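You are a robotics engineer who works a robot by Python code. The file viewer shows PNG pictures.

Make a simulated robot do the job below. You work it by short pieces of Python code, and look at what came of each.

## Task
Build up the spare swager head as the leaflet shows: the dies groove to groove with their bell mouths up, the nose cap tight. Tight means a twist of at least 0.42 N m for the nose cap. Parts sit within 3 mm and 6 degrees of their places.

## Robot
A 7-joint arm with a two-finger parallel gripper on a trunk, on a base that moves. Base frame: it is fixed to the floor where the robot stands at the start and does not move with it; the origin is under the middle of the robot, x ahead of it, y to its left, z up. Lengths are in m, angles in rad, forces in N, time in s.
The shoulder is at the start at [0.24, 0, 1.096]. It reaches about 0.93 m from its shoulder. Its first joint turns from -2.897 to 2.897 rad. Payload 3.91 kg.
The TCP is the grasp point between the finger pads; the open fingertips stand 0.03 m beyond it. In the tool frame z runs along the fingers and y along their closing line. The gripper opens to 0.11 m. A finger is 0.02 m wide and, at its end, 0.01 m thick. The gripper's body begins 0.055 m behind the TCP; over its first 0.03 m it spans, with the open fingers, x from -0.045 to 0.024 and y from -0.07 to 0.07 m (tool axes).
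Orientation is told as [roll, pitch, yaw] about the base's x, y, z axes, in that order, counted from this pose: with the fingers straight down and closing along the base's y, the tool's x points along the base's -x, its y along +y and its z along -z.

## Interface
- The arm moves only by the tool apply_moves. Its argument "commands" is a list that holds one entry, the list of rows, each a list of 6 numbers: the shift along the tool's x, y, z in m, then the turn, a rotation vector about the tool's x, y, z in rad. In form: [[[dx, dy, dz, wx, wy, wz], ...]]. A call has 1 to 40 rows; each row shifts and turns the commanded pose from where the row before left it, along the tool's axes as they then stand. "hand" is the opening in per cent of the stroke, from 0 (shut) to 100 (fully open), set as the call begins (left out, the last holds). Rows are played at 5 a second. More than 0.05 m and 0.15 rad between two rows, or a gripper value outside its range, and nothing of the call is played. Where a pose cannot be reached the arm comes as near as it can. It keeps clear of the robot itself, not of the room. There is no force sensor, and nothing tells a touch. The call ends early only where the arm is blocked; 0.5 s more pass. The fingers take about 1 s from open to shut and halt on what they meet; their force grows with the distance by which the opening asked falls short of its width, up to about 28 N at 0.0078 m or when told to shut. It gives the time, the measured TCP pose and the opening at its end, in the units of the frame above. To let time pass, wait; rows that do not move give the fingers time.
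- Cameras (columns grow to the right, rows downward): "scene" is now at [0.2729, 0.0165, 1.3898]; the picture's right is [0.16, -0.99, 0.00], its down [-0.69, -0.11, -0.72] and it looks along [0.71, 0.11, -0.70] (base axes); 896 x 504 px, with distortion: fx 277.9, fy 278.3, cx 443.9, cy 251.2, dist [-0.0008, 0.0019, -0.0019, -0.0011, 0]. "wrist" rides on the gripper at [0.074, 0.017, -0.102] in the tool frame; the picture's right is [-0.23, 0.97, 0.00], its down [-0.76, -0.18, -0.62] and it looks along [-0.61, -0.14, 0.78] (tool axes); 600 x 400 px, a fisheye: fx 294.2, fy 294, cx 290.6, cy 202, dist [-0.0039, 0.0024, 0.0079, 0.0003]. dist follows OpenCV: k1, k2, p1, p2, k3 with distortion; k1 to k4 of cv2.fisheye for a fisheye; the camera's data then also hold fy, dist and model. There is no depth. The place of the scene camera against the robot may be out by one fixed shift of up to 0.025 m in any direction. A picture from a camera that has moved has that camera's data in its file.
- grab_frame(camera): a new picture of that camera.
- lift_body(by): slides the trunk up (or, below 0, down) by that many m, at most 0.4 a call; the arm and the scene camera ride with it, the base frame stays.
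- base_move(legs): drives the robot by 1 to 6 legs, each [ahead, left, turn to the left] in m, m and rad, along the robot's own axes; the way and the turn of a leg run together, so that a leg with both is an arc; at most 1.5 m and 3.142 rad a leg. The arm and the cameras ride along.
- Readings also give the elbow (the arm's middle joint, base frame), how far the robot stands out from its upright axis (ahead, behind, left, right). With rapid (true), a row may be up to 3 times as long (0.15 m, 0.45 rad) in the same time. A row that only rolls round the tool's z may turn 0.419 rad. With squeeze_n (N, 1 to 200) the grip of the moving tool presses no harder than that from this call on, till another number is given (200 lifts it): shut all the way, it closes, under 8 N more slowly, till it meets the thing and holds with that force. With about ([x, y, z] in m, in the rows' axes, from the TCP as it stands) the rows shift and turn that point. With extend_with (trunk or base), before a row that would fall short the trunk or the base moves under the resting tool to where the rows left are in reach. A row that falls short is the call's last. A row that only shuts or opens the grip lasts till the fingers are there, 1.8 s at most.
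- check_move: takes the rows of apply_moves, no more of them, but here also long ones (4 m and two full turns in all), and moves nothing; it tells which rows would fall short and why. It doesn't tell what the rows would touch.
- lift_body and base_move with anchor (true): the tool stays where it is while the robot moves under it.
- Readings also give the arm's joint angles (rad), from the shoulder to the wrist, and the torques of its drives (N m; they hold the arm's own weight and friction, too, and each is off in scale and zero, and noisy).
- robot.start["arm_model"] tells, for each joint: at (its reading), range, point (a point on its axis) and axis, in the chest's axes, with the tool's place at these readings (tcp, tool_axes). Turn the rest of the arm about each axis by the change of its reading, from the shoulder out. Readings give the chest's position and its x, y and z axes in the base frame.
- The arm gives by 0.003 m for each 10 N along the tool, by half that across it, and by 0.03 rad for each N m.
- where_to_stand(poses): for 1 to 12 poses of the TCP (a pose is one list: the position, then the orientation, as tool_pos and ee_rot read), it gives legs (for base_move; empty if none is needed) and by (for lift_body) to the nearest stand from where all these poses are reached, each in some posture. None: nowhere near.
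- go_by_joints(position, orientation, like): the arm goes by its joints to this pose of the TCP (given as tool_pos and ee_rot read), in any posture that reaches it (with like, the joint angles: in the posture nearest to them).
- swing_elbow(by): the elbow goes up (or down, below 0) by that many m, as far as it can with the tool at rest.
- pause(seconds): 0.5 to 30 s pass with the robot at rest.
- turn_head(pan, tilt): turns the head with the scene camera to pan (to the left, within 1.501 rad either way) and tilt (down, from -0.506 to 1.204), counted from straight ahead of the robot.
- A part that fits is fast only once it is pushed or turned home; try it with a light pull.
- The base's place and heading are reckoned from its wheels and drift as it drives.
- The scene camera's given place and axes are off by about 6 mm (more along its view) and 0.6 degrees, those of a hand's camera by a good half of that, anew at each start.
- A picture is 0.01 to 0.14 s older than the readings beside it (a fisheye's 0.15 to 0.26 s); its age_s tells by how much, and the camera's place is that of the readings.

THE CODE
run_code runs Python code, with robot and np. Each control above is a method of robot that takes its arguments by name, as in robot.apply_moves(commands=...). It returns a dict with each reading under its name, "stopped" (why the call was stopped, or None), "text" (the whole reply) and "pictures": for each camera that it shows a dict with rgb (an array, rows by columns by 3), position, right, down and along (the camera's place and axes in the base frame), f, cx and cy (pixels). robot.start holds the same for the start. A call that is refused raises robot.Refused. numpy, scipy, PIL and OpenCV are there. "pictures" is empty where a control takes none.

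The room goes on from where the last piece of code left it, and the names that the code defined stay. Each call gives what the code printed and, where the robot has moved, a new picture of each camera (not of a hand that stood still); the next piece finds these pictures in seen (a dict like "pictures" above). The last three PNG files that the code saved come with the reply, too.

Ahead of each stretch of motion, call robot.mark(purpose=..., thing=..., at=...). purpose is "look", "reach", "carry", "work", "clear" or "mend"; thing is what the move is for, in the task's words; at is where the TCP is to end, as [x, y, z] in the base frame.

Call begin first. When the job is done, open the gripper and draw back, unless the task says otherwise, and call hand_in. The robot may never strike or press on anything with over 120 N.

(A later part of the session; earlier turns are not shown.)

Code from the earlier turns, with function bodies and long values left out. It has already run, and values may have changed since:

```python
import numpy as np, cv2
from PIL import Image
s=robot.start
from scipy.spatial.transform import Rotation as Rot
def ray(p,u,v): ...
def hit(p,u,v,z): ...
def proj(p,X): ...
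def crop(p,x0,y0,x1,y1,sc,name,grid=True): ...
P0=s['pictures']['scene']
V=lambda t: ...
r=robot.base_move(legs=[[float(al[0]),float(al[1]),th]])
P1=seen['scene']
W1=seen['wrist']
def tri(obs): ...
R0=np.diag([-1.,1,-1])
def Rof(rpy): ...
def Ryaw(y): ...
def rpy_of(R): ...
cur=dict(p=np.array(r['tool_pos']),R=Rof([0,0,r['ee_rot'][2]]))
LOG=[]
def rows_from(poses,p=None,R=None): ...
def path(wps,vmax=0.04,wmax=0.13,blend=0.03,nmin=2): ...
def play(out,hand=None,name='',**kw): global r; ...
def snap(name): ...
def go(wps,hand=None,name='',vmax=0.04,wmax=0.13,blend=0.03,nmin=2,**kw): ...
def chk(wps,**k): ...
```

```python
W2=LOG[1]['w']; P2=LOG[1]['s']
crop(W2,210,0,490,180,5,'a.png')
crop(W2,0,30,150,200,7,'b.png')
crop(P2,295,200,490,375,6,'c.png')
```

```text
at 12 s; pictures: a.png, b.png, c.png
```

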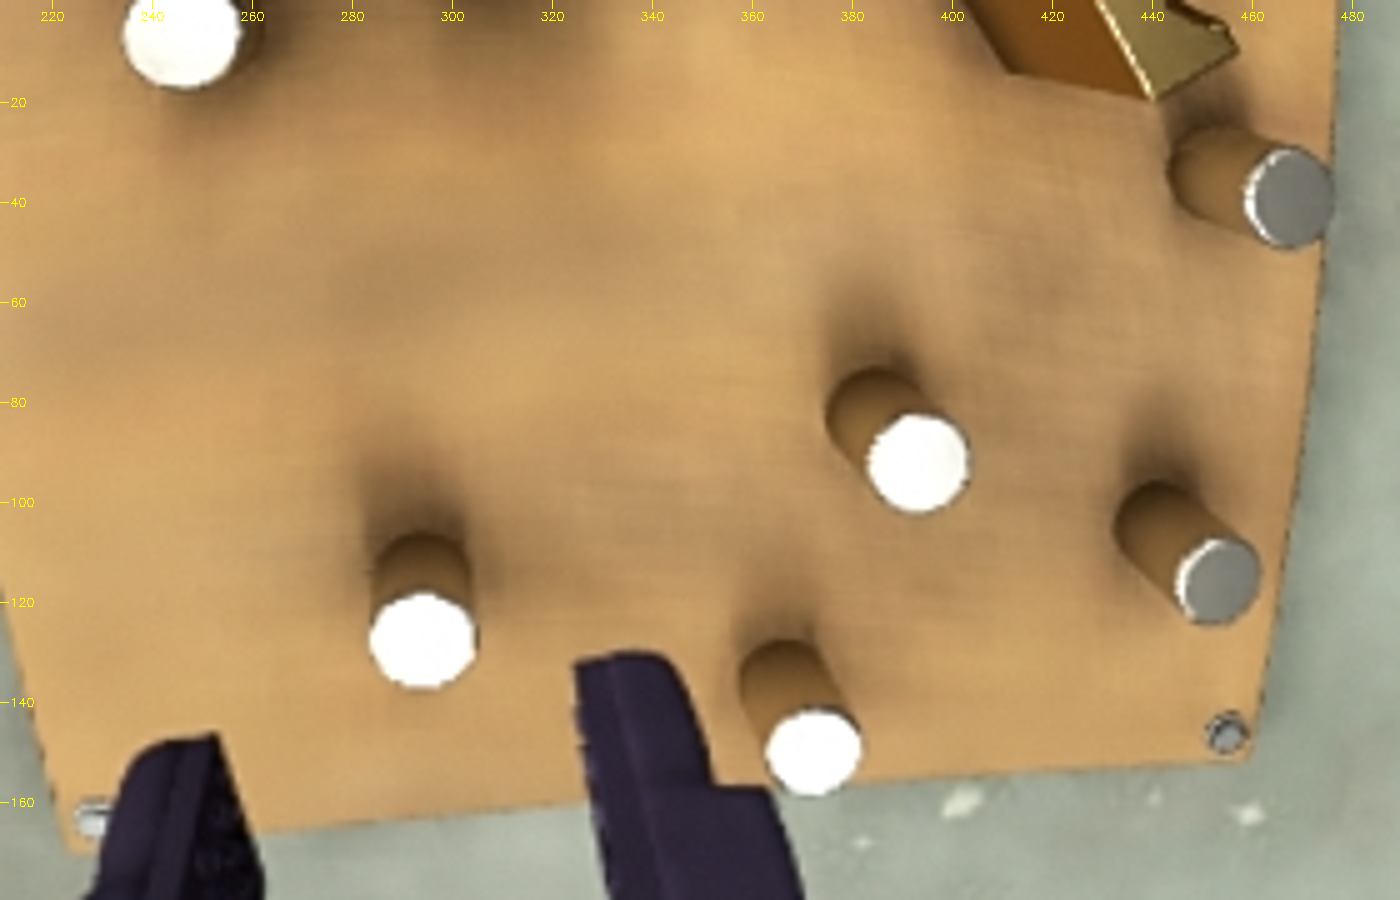

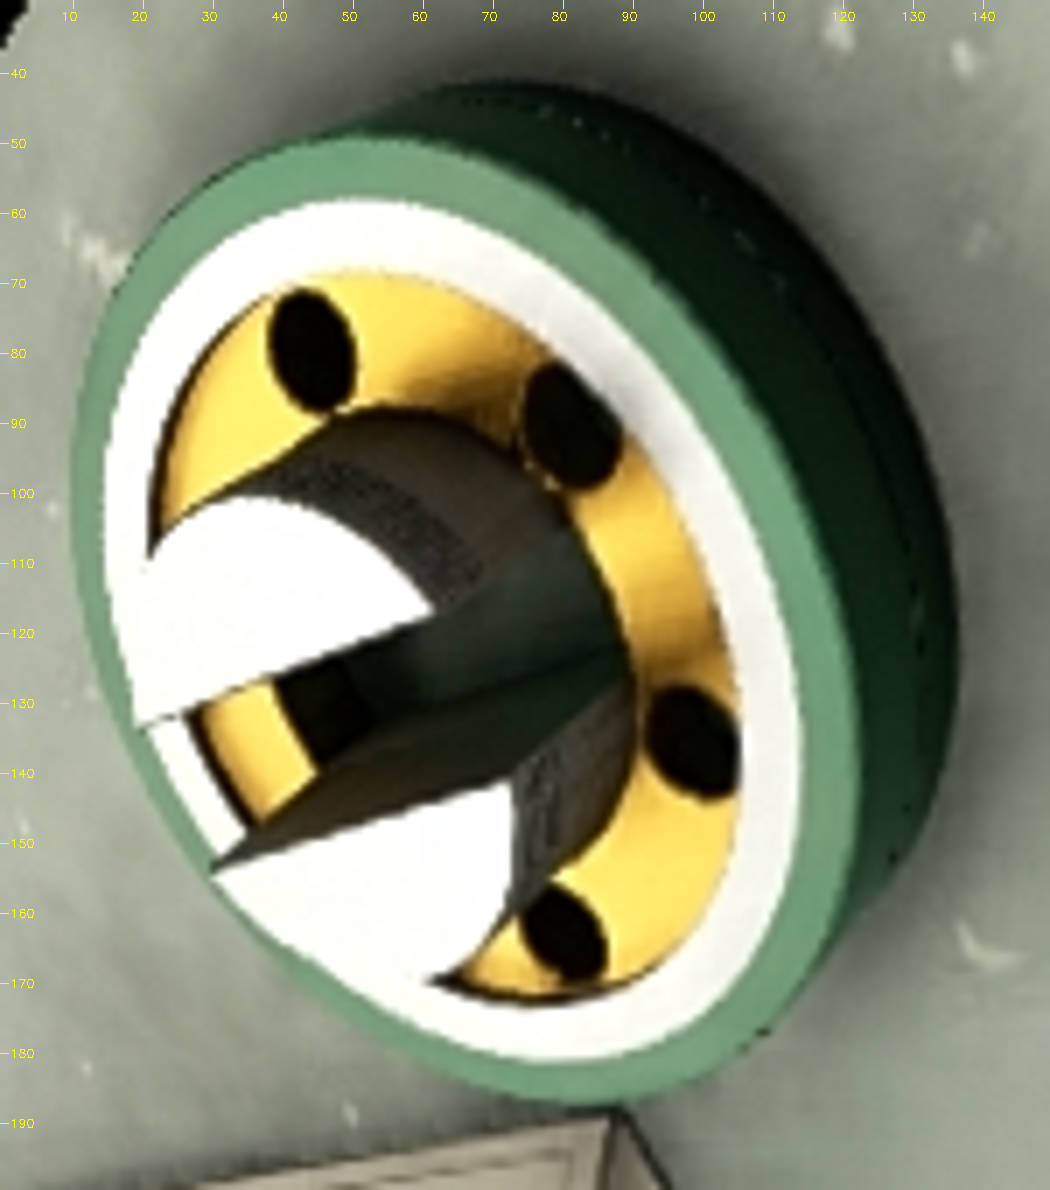

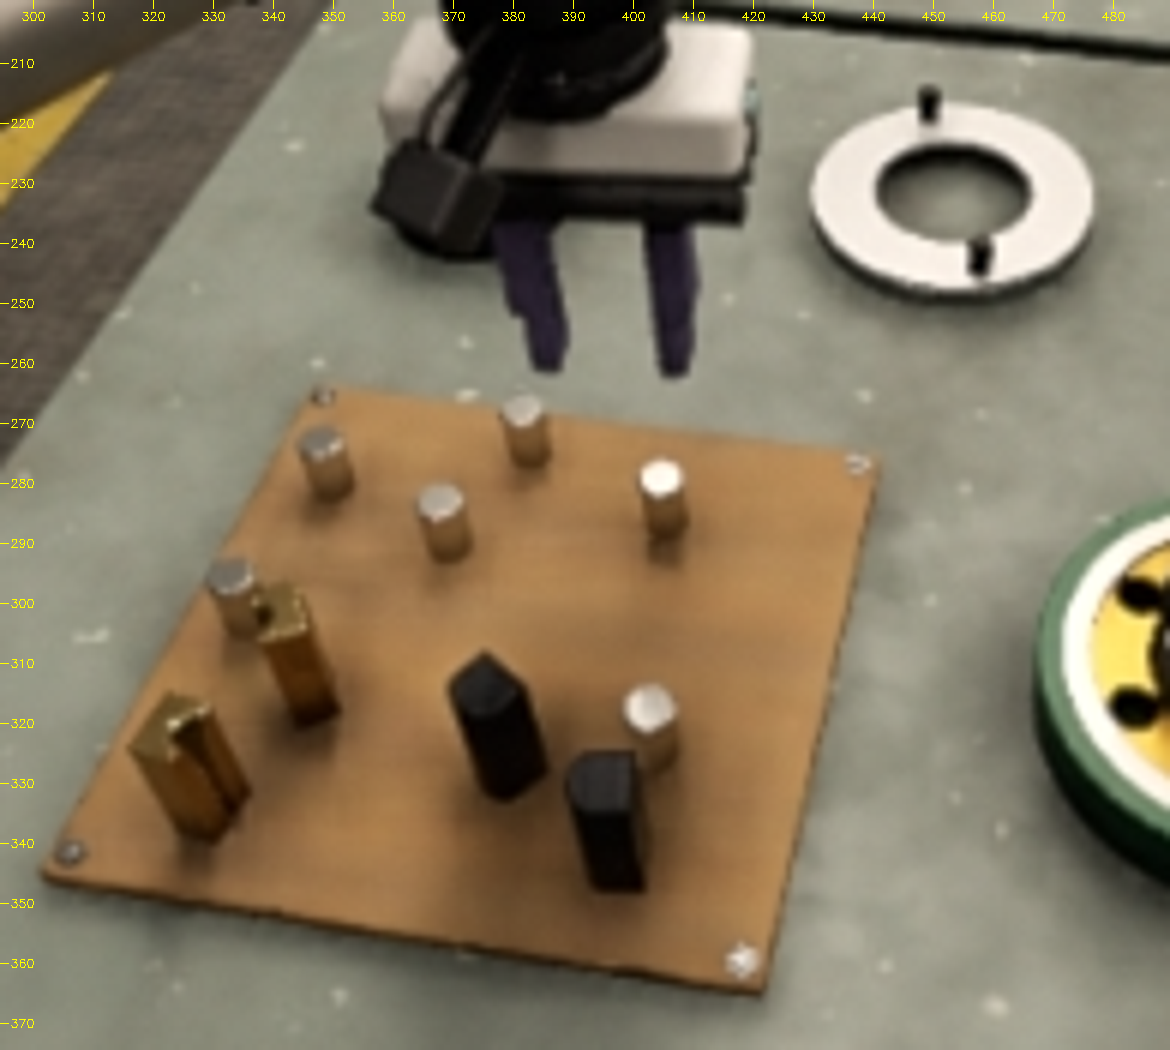

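```python
crop(W1,170,150,215,200,16,'a.png'); crop(W1,385,105,430,155,16,'b.png'); crop(W2,225,120,355,200,9,'c.png')
for e in LOG:
    w=e['w']; Rm=Rof(e['r']['ee_rot']); 
    print(Rm.T@(w['position']-np.array(e['r']['tool_pos'])), (Rm.T@np.stack([w['right'],w['down'],w['along']],1)).T.round(4).tolist())
w=s['pictures']['wrist']; Rm=Rof(s['ee_rot']); print(Rm.T@(w['position']-np.array(s['tool_pos'])), (Rm.T@np.stack([w['right'],w['down'],w['along']],1)).T.round(4).tolist())
AM=s['arm_model']
def fk(q,chest_p,chest_ax):
    T=np.eye(4)
    for a0,qi,pt,ax in zip(AM['at'],q,AM['point'],AM['axis']):
        ax=np.array(ax)/np.linalg.norm(ax); Rr=Rot.from_rotvec(ax*(qi-a0)).as_matrix(); M=np.eye(4); M[:3,:3]=Rr; M[:3,3]=np.array(pt)-Rr@np.array(pt); T=T@M
    C=np.array(chest_ax).T
    return np.array(chest_p)+C@(T[:3,:3]@np.array(AM['tcp'])+T[:3,3]), C@T[:3,:3]@np.array(AM['tool_axes']).T
for e in LOG:
    p_,R_=fk(e['r']['joint angles'],e['r']['chest position'],e['r']['chest axes']); print(p_.round(4),rpy_of(R_).round(4),e['r']['tool_pos'],e['r']['ee_rot'],e['r']['chest position'],e['r']['robot x, y, heading'], e['s']['position'])
```

```text
[ 0.07360056  0.01714766 -0.101953  ] [[-0.2276, 0.9737, -0.0015], [-0.7596, -0.1785, -0.6254], [-0.6092, -0.1413, 0.7804]]
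[ 0.07450456  0.01746961 -0.10095119] [[-0.2257, 0.9742, 0.0008], [-0.7611, -0.1757, -0.6244], [-0.6082, -0.1416, 0.7811]]
[ 0.07171853  0.01672839 -0.10172833] [[-0.2259, 0.9741, 0.0003], [-0.7614, -0.1763, -0.624], [-0.6078, -0.1412, 0.7815]]
[ 0.9089 -0.1429  1.0415] [ 1.2000e-03 -4.0000e-04  1.4554e+00] [0.909, -0.1438, 1.0401] [0.0, 0.002, 1.458] [1.0892, -0.4801, 1.0963] [1.0722, -0.6192, 1.458] [ 1.0883 -0.3463  1.3897]
[0.9691 0.0702 0.9691] [-1.9000e-03  1.4000e-03  1.5663e+00] [0.9694, 0.0714, 0.9701] [0.0, 0.002, 1.565] [1.0885, -0.4814, 1.0944] [1.0719, -0.6193, 1.456] [ 1.0875 -0.3467  1.3885]
at 12 s; pictures: a.png, b.png, c.png
```

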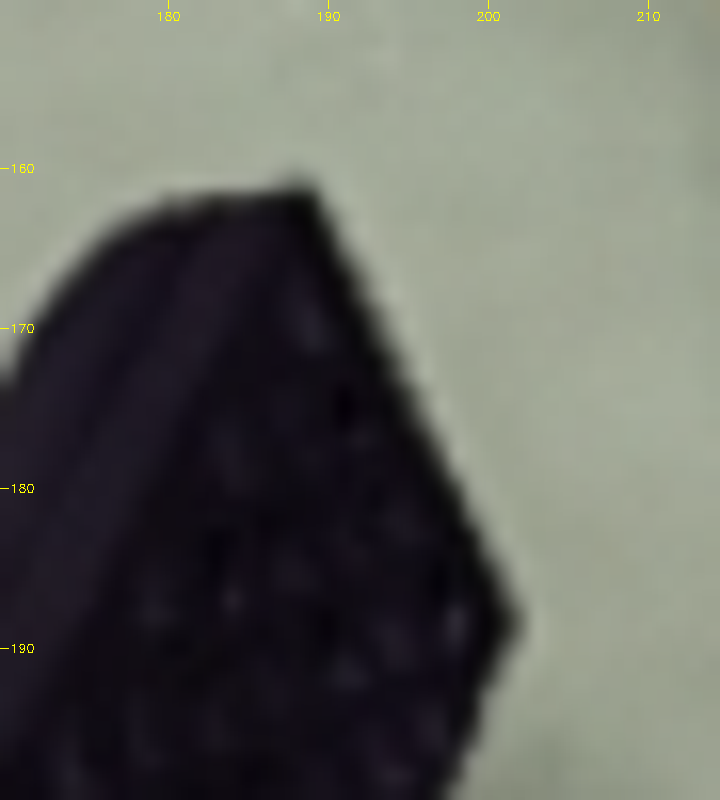

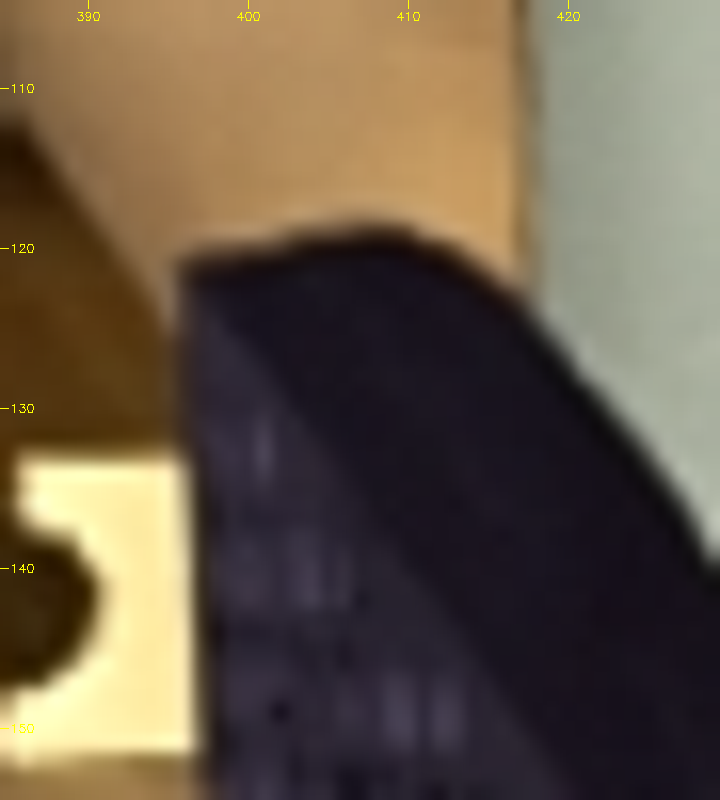

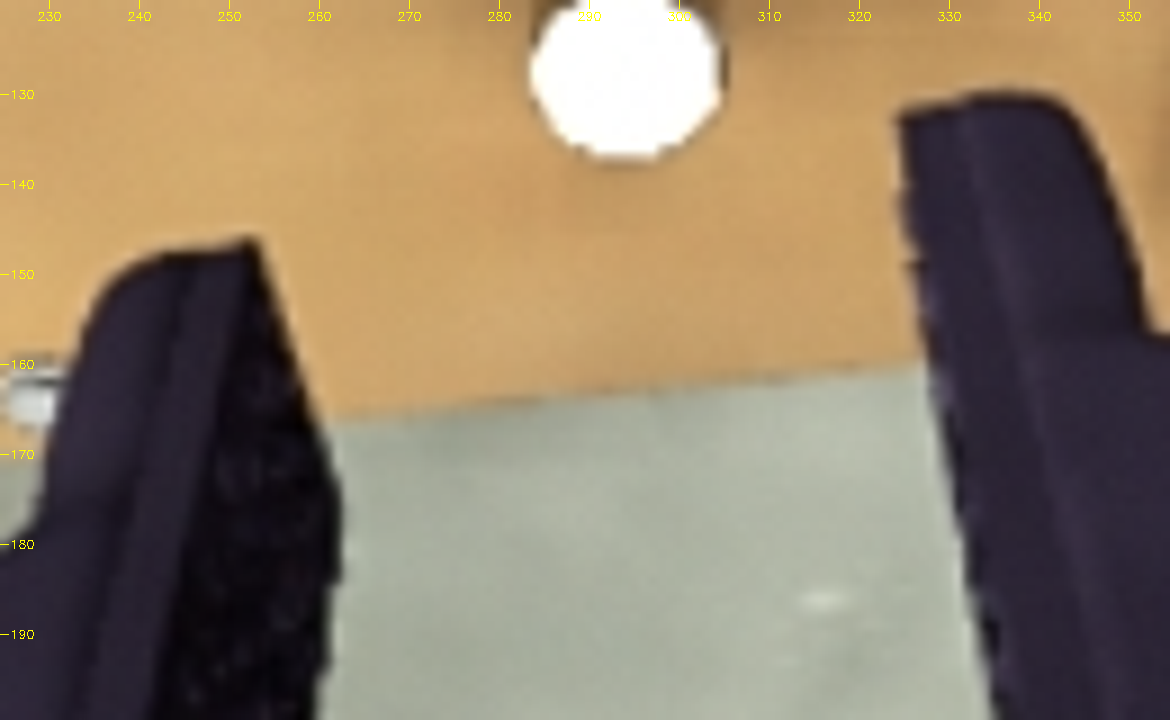

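```python
from scipy.optimize import least_squares
tc0=np.array([0.0737,0.017,-0.1018]); Rc0=Rot.from_matrix(np.array([[-0.2264,0.974,0],[-0.7607,-0.1768,-0.6246],[-0.6084,-0.1414,0.781]]).T).as_matrix()
def meas_pose(e):
    r_=e['r']; w=e['w']
    p1=np.array(r_['tool_pos']); R1=Rof(r_['ee_rot'])
    p2,R2=fk(r_['joint angles'],[1.0885,-0.4806,r_['chest position'][2]],Rot.from_euler('z',1.457).as_matrix().T)
    R3=np.stack([w['right'],w['down'],w['along']],1)@Rc0.T; R3=Rot.from_matrix(R3).as_matrix(); p3=w['position']-R3@tc0
    return (p1+p2+p3)/3, Rot.from_matrix([R1,R2,R3]).mean().as_matrix()
WK=W1; SK=P1
def pw(Xc,k=None):
    k=WK; Xc=np.atleast_2d(Xc); rr=np.hypot(Xc[:,0],Xc[:,1])+1e-12; t=np.arctan2(rr,Xc[:,2]); d=k['dist']
    td=t*(1+d[0]*t**2+d[1]*t**4+d[2]*t**6+d[3]*t**8)
    return np.stack([k['f']*td*Xc[:,0]/rr+k['cx'],k['fy']*td*Xc[:,1]/rr+k['cy']],1)
def ps(Xc):
    k=SK; Xc=np.atleast_2d(Xc); x=Xc[:,0]/Xc[:,2]; y=Xc[:,1]/Xc[:,2]; r2=x*x+y*y; k1,k2,p1,p2,k3=k['dist']; m=1+k1*r2+k2*r2*r2
    return np.stack([k['f']*(x*m+2*p1*x*y+p2*(r2+2*x*x))+k['cx'],k['fy']*(y*m+p1*(r2+2*y*y)+2*p2*x*y)+k['cy']],1)
OBS={0:dict(r1=(267.7,188),r2=(302.5,242),r3=(359,219.7),r4=(399.5,224),r5=(405,184),nr=(216,135),nl=(411,98.7)),
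     1:dict(r1=(246,6),r2=(294,127.5),r3=(393,92),r4=(453,115.5),r5=(467,39),r6=(372.3,150),fl=(455,146),p270=(44,80),p210=(81,90.5),p150=(98.5,136),p90=(80,162.7),snl=(61.5,116.5),snr=(19,133),sfl=(72.5,141.3),sfr=(30,154.3))}
SOBS=dict(r1=(402.7,317.7),r2=(404.6,279.2),r3=(367.8,283),r4=(348.2,273.3),r5=(333,295.5),r6=(381.6,267.8),nr=(418,359.5),nl=(306,341.5),fl=(348.2,265.5),p270=(503.5,331),p210=(483.2,317.8),p150=(484.5,298.8),snl=(488.3,305.3),snr=(523,309.5),sfl=(489,296.3),sfr=(523,300.5))
FING=[((1,-.055),(189,161.2)),((-1,-.055),(202,188.3)),((1,.055),(395.5,120.8)),((-1,.055),(397,153.5)),((1,-.0175),(253,145.8)),((1,.0175),(324,132))]
Rs0=np.stack([P1['right'],P1['down'],P1['along']],1); ts0=np.array([1.088,-0.3465,1.389])
LM={}
def BA(verbose=True):
    global tc,Rc,ts,Rs,VP,fw
    names=sorted({k for o in OBS.values() for k in o}); views=sorted(OBS)
    for n in names:
        if n not in LM:
            v=[v for v in views if n in OBS[v]][-1]; LM[n]=hit(LOG[v]['w'],*OBS[v][n],0.85)
    MP={v:meas_pose(LOG[v]) for v in views}
    def unpack(x):
        tc=tc0+x[0:3]; Rc=Rot.from_rotvec(x[3:6]).as_matrix()@Rc0; ts=ts0+x[6:9]; Rs=Rot.from_rotvec(x[9:12]).as_matrix()@Rs0; fw=x[12]
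        VP={v:(MP[v][0]+x[14+6*i:17+6*i],Rot.from_rotvec(x[17+6*i:20+6*i]).as_matrix()@MP[v][1]) for i,v in enumerate(views)}
        o=14+6*len(views); L={n:x[o+3*i:o+3*i+3] for i,n in enumerate(names)}
        return tc,Rc,ts,Rs,fw,VP,L
    def res(x,show=False):
        tc,Rc,ts,Rs,fw,VP,L=unpack(x); out=[x[0:3]/.003,x[3:6]/.005,x[6:9]/.015,x[9:12]/.01,[(fw-.009)/.002,x[13]/.0007]]
        for i,v in enumerate(views):
            out+=[x[14+6*i:17+6*i]/.0005,x[17+6*i:20+6*i]/.0012]
            p,R=VP[v]; ks=list(OBS[v]); X=np.array([L[k] for k in ks]); e=pw(((X-p)@R-tc)@Rc)-np.array([OBS[v][k] for k in ks]); out.append(e.ravel()/.5)
            if show: print(v,'rms',e.std().round(2),{k:ee.round(1).tolist() for k,ee in zip(ks,e) if np.abs(ee).max()>1})
        ks=[k for k in SOBS if k in L]; e=ps((np.array([L[k] for k in ks])-ts)@Rs)-np.array([SOBS[k] for k in ks]); out.append(e.ravel()/.5)
        if show: print('scene',e.std().round(2))
        X=np.array([[a*fw,b,.03+x[13]] for (a,b),_ in FING]); e=pw((X-tc)@Rc)-np.array([u for _,u in FING]); out.append(e.ravel()/.7)
        if show: print('fing',e.round(1).tolist())
        for grp in (['r1','r2','r3','r4','r5','r6'],['nr','nl','fl','fr'],['p30','p90','p150','p210','p270','p330'],['snl','snr','sfl','sfr']):
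            z=np.array([L[k][2] for k in grp if k in L]); out.append((z-z.mean())/.0003)
        return np.concatenate(out)
    x0=np.r_[np.zeros(12),.009,0,np.zeros(6*len(views)),np.concatenate([LM[n] for n in names])]
    S=least_squares(res,x0,x_scale=1e-3,loss='soft_l1',f_scale=2); res(S.x,verbose)
    tc,Rc,ts,Rs,fw,VP,L=unpack(S.x); LM.update(L)
    sd=np.sqrt(np.diag(np.linalg.inv(S.jac.T@S.jac)))
    print('hand-eye',(S.x[:6]*1e3).round(1),'sd',(sd[:6]*1e3).round(1),'scene',(S.x[6:12]*1e3).round(1),'fw',fw.round(4),S.x[13].round(4))
    o=14+6*len(views)
    if verbose:
        for i,n in enumerate(names): print(n,L[n].round(4),(sd[o+3*i:o+3*i+3]*1e3).round(1))
BA()
```

```text
0 rms 0.14 {}
1 rms 0.11 {}
scene 0.22
fing [[-0.1, -0.2], [-0.1, 0.4], [0.3, -0.2], [-0.1, -0.3], [1.3, 0.0], [-1.3, 0.4]]
hand-eye [ -0.2  -1.2   0.    3.2  -2.8 -10.3] sd [0.6 0.6 0.9 3.4 3.5 2.7] scene [ 6.3 -8.3 -7.4  0.9 -8.1  4.7] fw 0.0096 -0.0
fl [0.8016 0.17   0.8011] [2.2 2.5 3.3]
nl [ 0.7765 -0.0639  0.8011] [1.7 1.6 3.3]
nr [ 1.0301 -0.0924  0.8011] [1.4 1.4 3.3]
p150 [1.1786 0.0587 0.8228] [1.9 1.3 2.1]
p210 [1.1724 0.0051 0.8228] [1.9 1.1 2.1]
p270 [ 1.2161 -0.0266  0.8228] [2.2 1.2 2.1]
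p90 [1.2269 0.0799 0.8228] [2.5 1.5 2.1]
r1 [ 0.9874 -0.0092  0.8306] [0.8 0.8 1.8]
r2 [0.975  0.1036 0.8307] [0.9 1.2 1.8]
r3 [0.8832 0.0861 0.8307] [0.9 1.1 1.8]
r4 [0.8232 0.1166 0.8307] [1.1 1.3 1.8]
r5 [0.8085 0.0431 0.8307] [1.1 1.  1.8]
r6 [0.9072 0.1409 0.8307] [0.9 1.4 1.8]
sfl [1.1848 0.0447 0.8552] [1.9 1.2 2. ]
sfr [1.2618 0.0361 0.8551] [2.5 1.3 2. ]
snl [1.1817 0.0171 0.8553] [1.9 1.1 2. ]
snr [1.2584 0.0086 0.8553] [2.5 1.3 2. ]
at 12 s; pictures: none, as the robot has not moved
```

```python
g=LM['r2']
go([([g[0],g[1],0.885],1.47),([g[0],g[1],0.852],1.47)],name='at r2',vmax=0.03)
def cam(e_or_pose):
    p,R=e_or_pose; return p+R@tc, R@Rc
def wproj(pose,X):
    o,C=cam(pose); return pw((np.atleast_2d(X)-o)@C)
def wray(pose,u,v):
    o,C=cam(pose); d=ray(dict(WK,right=C[:,0],down=C[:,1],along=C[:,2]),u,v); return o,d
def whit(pose,u,v,z):
    o,d=wray(pose,u,v); return o+d*(z-o[2])/d[2]
def circ(c,rad,z,n=72,a0=0,a1=2*np.pi):
    t=np.linspace(a0,a1,n); return np.stack([c[0]+rad*np.cos(t),c[1]+rad*np.sin(t),np.full(n,z)],1)
def over(i,curves,box,sc,name,pose=None,gamma=1.0):
    e=LOG[i]; pose=pose or meas_pose(e); x0,y0,x1,y1=box
    w=dict(e['w']); 
    if gamma!=1: w['rgb']=(255*(w['rgb']/255.)**gamma).astype(np.uint8)
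    a=crop(w,x0,y0,x1,y1,sc,name)
    for c in curves:
        uv=(wproj(pose,c)-[x0,y0]+.5)*sc
        if len(uv)==1: cv2.drawMarker(a,tuple(int(t) for t in uv[0]),(255,0,0),cv2.MARKER_CROSS,8,1)
        else: cv2.polylines(a,[(uv*16).astype(np.int32)],False,(255,0,0),1,cv2.LINE_AA,4)
    Image.fromarray(a).save(name)
over(-1,[circ(LM[k],.009,LM[k][2]) for k in ['r2','r3','r4','r6']]+[circ(LM['r2'],.009,0.80)],(200,60,400,220),6,'a.png')
```

```text
2 at r2 t 13.9 cmd [0.975  0.1036 0.852 ] 1.47 err mm [-0.6 -1.   0.5] rot [-0.003, -0.004, 1.466] grip 0.0349 q [-1.272, 1.571, 1.665, 1.806, 1.592, 1.473, 2.597] tq [-0.43, 15.79, -8.93, 0.59, 0.0, 0.03, -0.03]
at 14 s; pictures: scene, wrist, a.png
```

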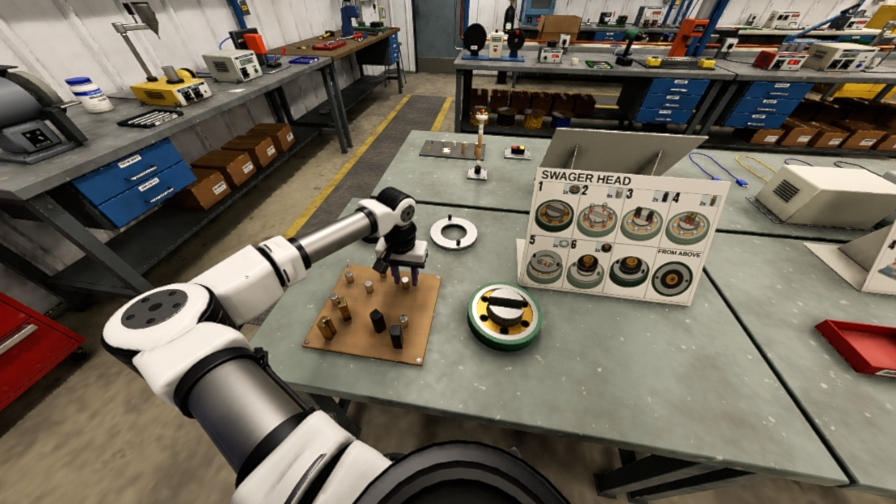

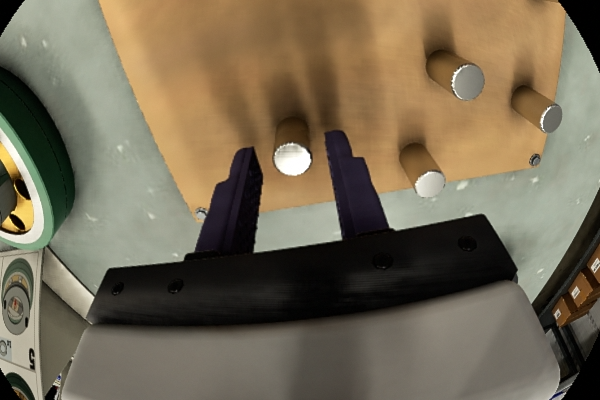

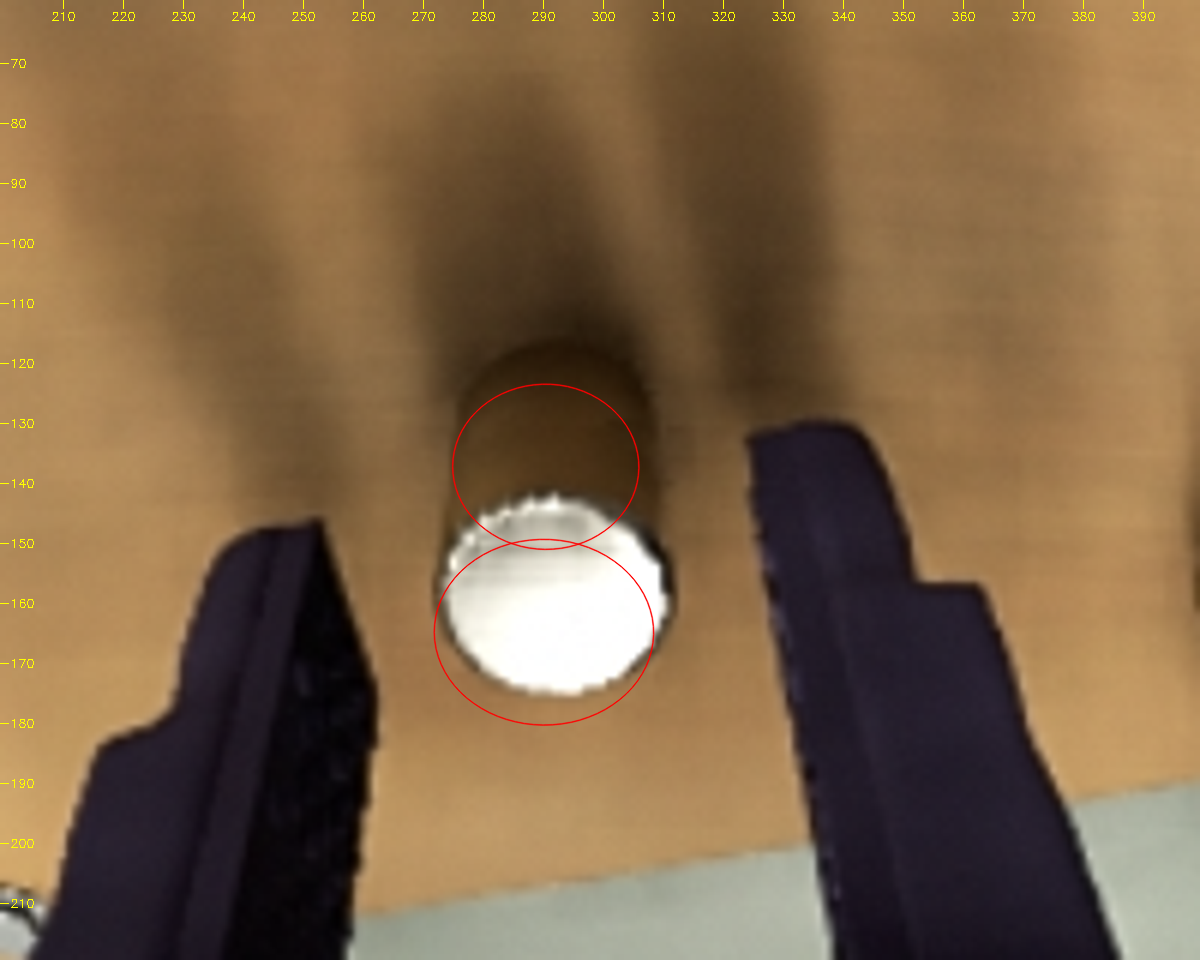

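```python
over(-1,[circ(LM[k],.009,LM[k][2]) for k in ['r2','r3','r4','r6']]+[LM['fl'][None]],(390,40,580,210),6,'a.png')
over(-1,[LM[k][None] for k in ['p150','p90','p210']],(0,130,90,260),8,'b.png')
over(-1,[LM[k][None] for k in ['fl']],(180,190,230,240),12,'c.png')
```

```text
at 14 s; pictures: a.png, b.png, c.png
```

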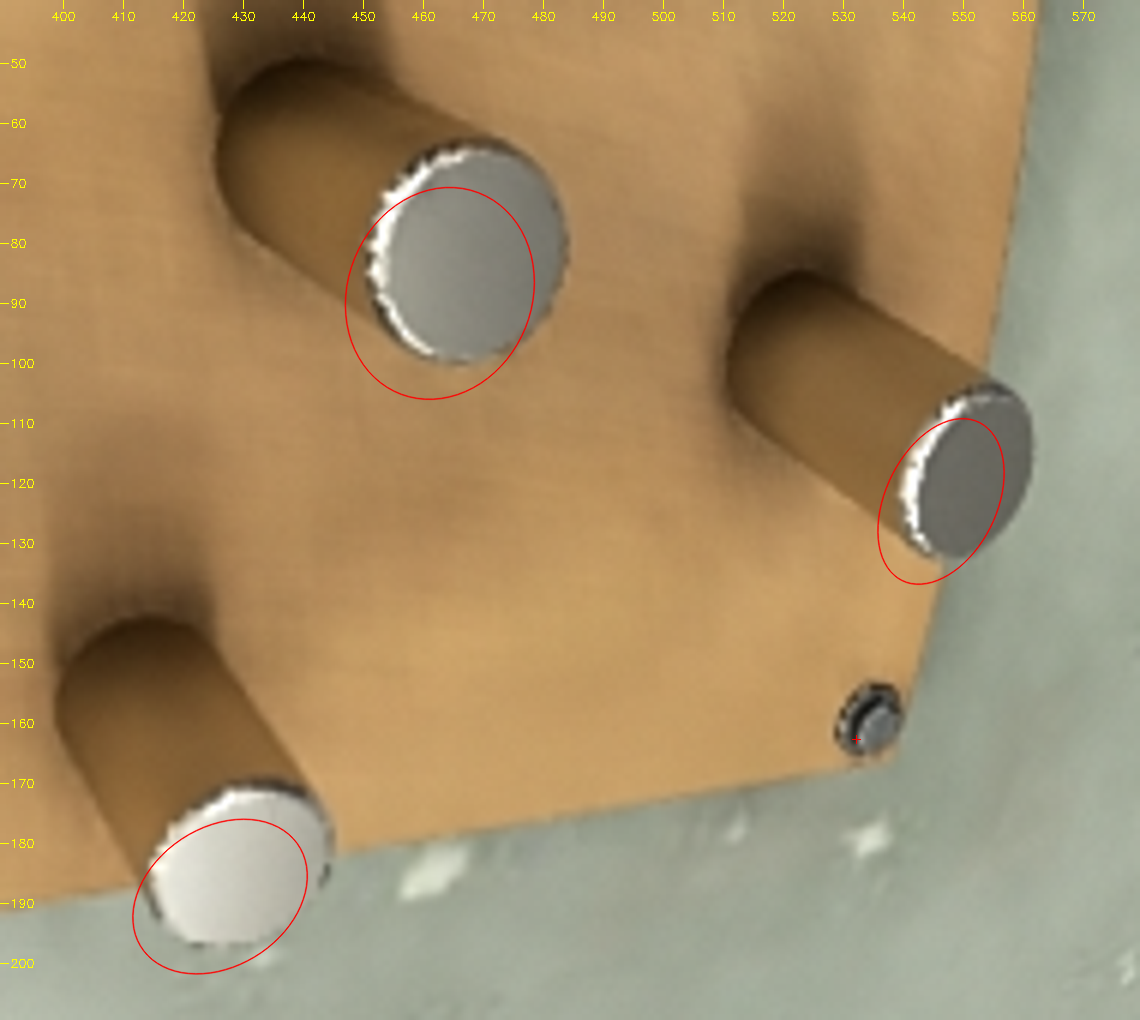

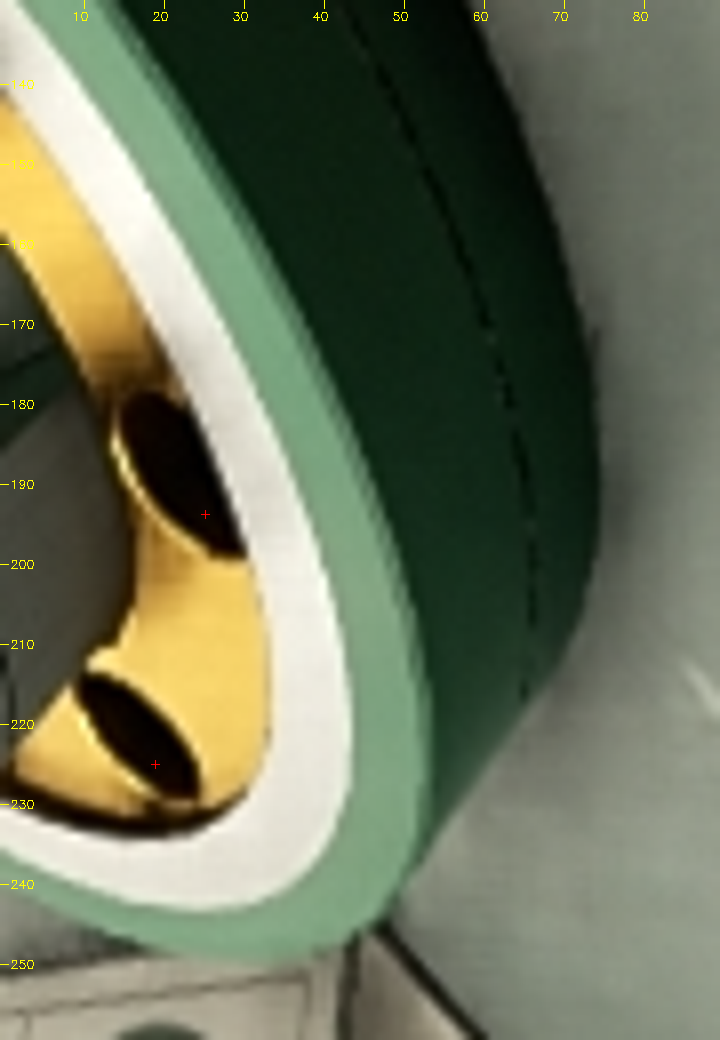

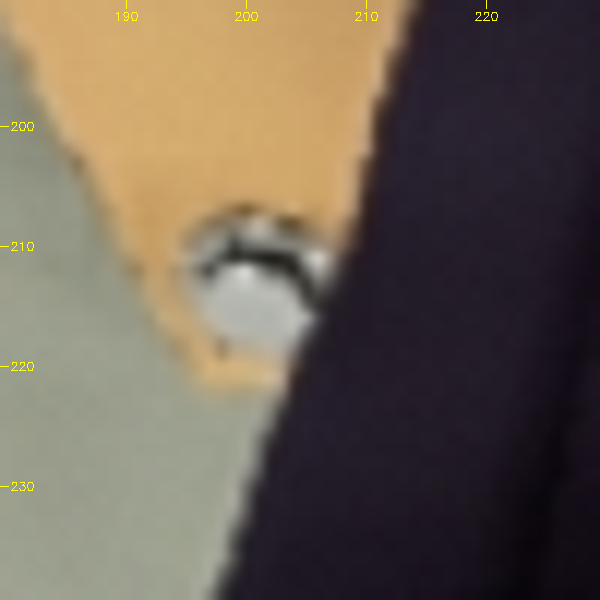

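```python
OBS[2]=dict(r2=(292,159),r3=(467.8,82),r4=(551.2,118.3),r6=(429.5,184),fl=(534.8,159.7),p90=(16.8,221.5))
BA()
p,R=VP[2]; print('r2 in tool',(R.T@(LM['r2']-p)).round(4), p.round(4), rpy_of(R).round(4))
for v in VP: print(v,((VP[v][0]-meas_pose(LOG[v])[0])*1e3).round(1),((VP[v][0]-LOG[v]['p'])*1e3).round(1),rpy_of(VP[v][1]).round(4))
over(-1,[circ(LM['r2'],.0095,LM['r2'][2]),circ(LM['r2'],.01,LM['r2'][2]-.001),circ(LM['r2'],.01,LM['r2'][2]-.03)],(240,100,350,200),10,'a.png',pose=VP[2])
```

```text
0 rms 0.16 {}
1 rms 0.17 {}
2 rms 0.17 {}
scene 0.23
fing [[-0.2, -0.2], [-0.3, 0.5], [0.3, -0.2], [-0.1, -0.3], [1.4, -0.0], [-1.2, 0.3]]
hand-eye [ -0.6  -1.7  -0.2   0.3   0.7 -11.7] sd [0.5 0.5 0.8 2.9 2.7 2.5] scene [ 5.4 -6.9 -9.6 -0.3 -5.9  5.3] fw 0.0096 0.0
fl [0.8014 0.1667 0.8029] [1.7 1.8 2.1]
nl [ 0.7763 -0.0653  0.8029] [1.2 1.2 2.2]
nr [ 1.0284 -0.0936  0.8029] [1.1 1.1 2.2]
p150 [1.1756 0.0563 0.824 ] [1.5 1.2 1.6]
p210 [1.1696 0.0031 0.8239] [1.5 1.1 1.6]
p270 [ 1.213  -0.0283  0.8239] [1.7 1.1 1.6]
p90 [1.223  0.0768 0.8239] [2.1 1.2 1.6]
r1 [ 0.986  -0.0113  0.833 ] [0.7 0.8 1.3]
r2 [0.9734 0.1001 0.833 ] [0.6 1.  1.4]
r3 [0.8825 0.083  0.8331] [0.7 0.9 1.3]
r4 [0.8229 0.1132 0.8331] [1.  1.1 1.3]
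r5 [0.8085 0.0405 0.8331] [0.9 0.9 1.4]
r6 [0.9066 0.1368 0.833 ] [0.7 1.2 1.4]
sfl [1.1819 0.0425 0.856 ] [1.6 1.2 1.7]
sfr [1.2582 0.0341 0.8559] [2.1 1.3 1.7]
snl [1.179  0.0152 0.8561] [1.6 1.1 1.6]
snr [1.255  0.0068 0.8561] [2.  1.2 1.7]
r2 in tool [0.0037 0.0006 0.0194] [0.9744 0.1037 0.8524] [-0.0031 -0.0036  1.4662]
0 [-0.2  0.2  0.3] [-0.5  0.4  0.8] [8.0000e-04 1.0000e-04 1.4573e+00]
1 [-0.5 -1.8 -0.3] [-1.4 -0.8 -0.8] [-4.0000e-04  2.6000e-03  1.5653e+00]
2 [0.8 0.9 0.1] [-0.6  0.1  0.4] [-0.0031 -0.0036  1.4662]
at 14 s; pictures: a.png
```

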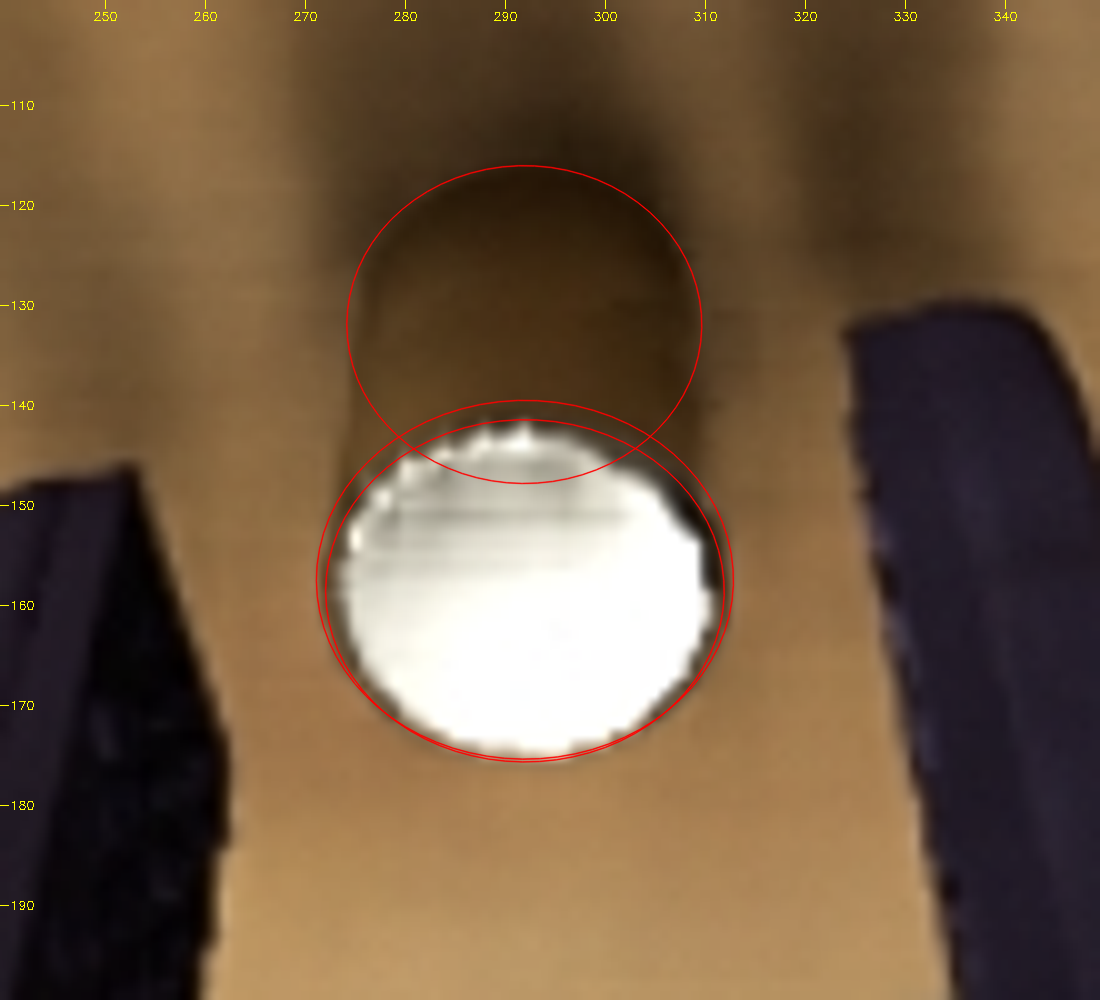

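```python
def hold(n=1): return np.tile(np.r_[cur['p'],cur['yaw']],(n,1))
def grip(h,name='',n=1,**kw): return play(hold(n),hand=h,name=name,**kw)
go([(cur['p']+cur['R']@np.array([0.0043,0.0006,-0.0015]),1.47)],name='centre')
grip(0,'grip r2')
```

```text
3 centre t 14.9 cmd [0.974  0.0994 0.8535] 1.47 err mm [-0.7 -0.6  0.4] rot [-0.003, -0.004, 1.466] grip 0.0349 q [-1.283, 1.574, 1.663, 1.82, 1.588, 1.477, 2.594] tq [-0.65, 16.28, -9.1, 0.13, -0.12, 0.08, -0.06]
4 grip r2 t 15.9 cmd [0.974  0.0994 0.8535] 1.47 err mm [-0.7 -0.6  0.5] rot [-0.003, -0.004, 1.466] grip 0.0178 q [-1.283, 1.574, 1.662, 1.82, 1.588, 1.477, 2.594] tq [-0.26, 15.75, -9.16, 0.73, -0.02, 0.08, -0.06]
at 16 s; pictures: scene, wrist
```

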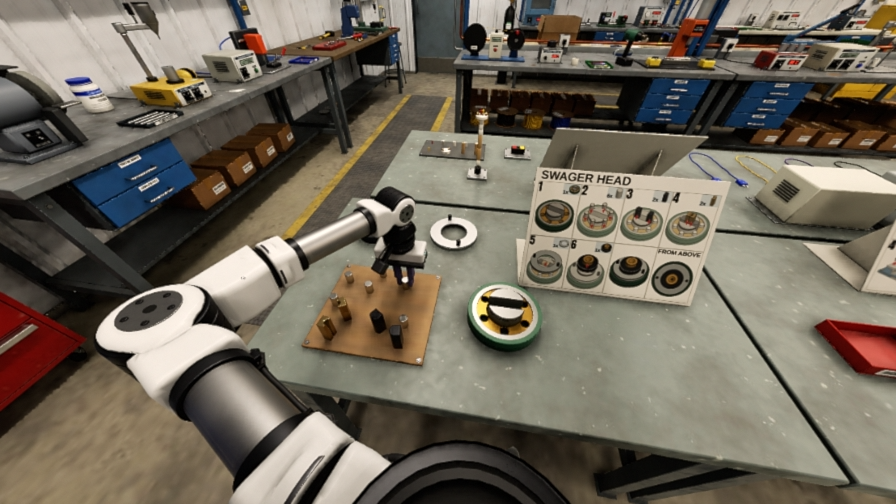

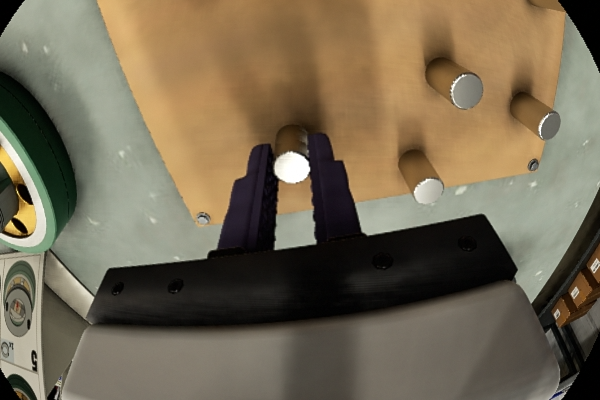

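```python
t=LM['p270']
robot.mark(purpose="carry", thing="first roller", at=[float(t[0]),float(t[1]),0.86])
go([(cur['p']+[0,0,0.07],1.47),([t[0]-0.01,t[1]-0.003,0.935],1.47),([t[0],t[1]-0.001,0.897],1.47)],name='above p270')
hc=np.array([1.2185,0.0247])
pk=[hc+0.0533*np.array([np.cos(a),np.sin(a)]) for a in np.radians(-95.9+60*np.arange(6))]
over(-1,[circ(q,.0105,.824) for q in pk]+[circ(hc,.041,.856)],(130,30,460,260),4,'a.png')
```

```text
5 above p270 t 18.6 cmd [ 1.213  -0.0293  0.897 ] 1.47 err mm [-0.9  0.5 -0.4] rot [-0.001, 0.001, 1.465] grip 0.0178 q [-0.939, 1.662, 1.611, 2.262, 1.525, 1.482, 1.812] tq [0.17, 13.11, -7.82, -0.41, -0.04, -0.04, -0.12]
at 19 s; pictures: scene, wrist, a.png
```

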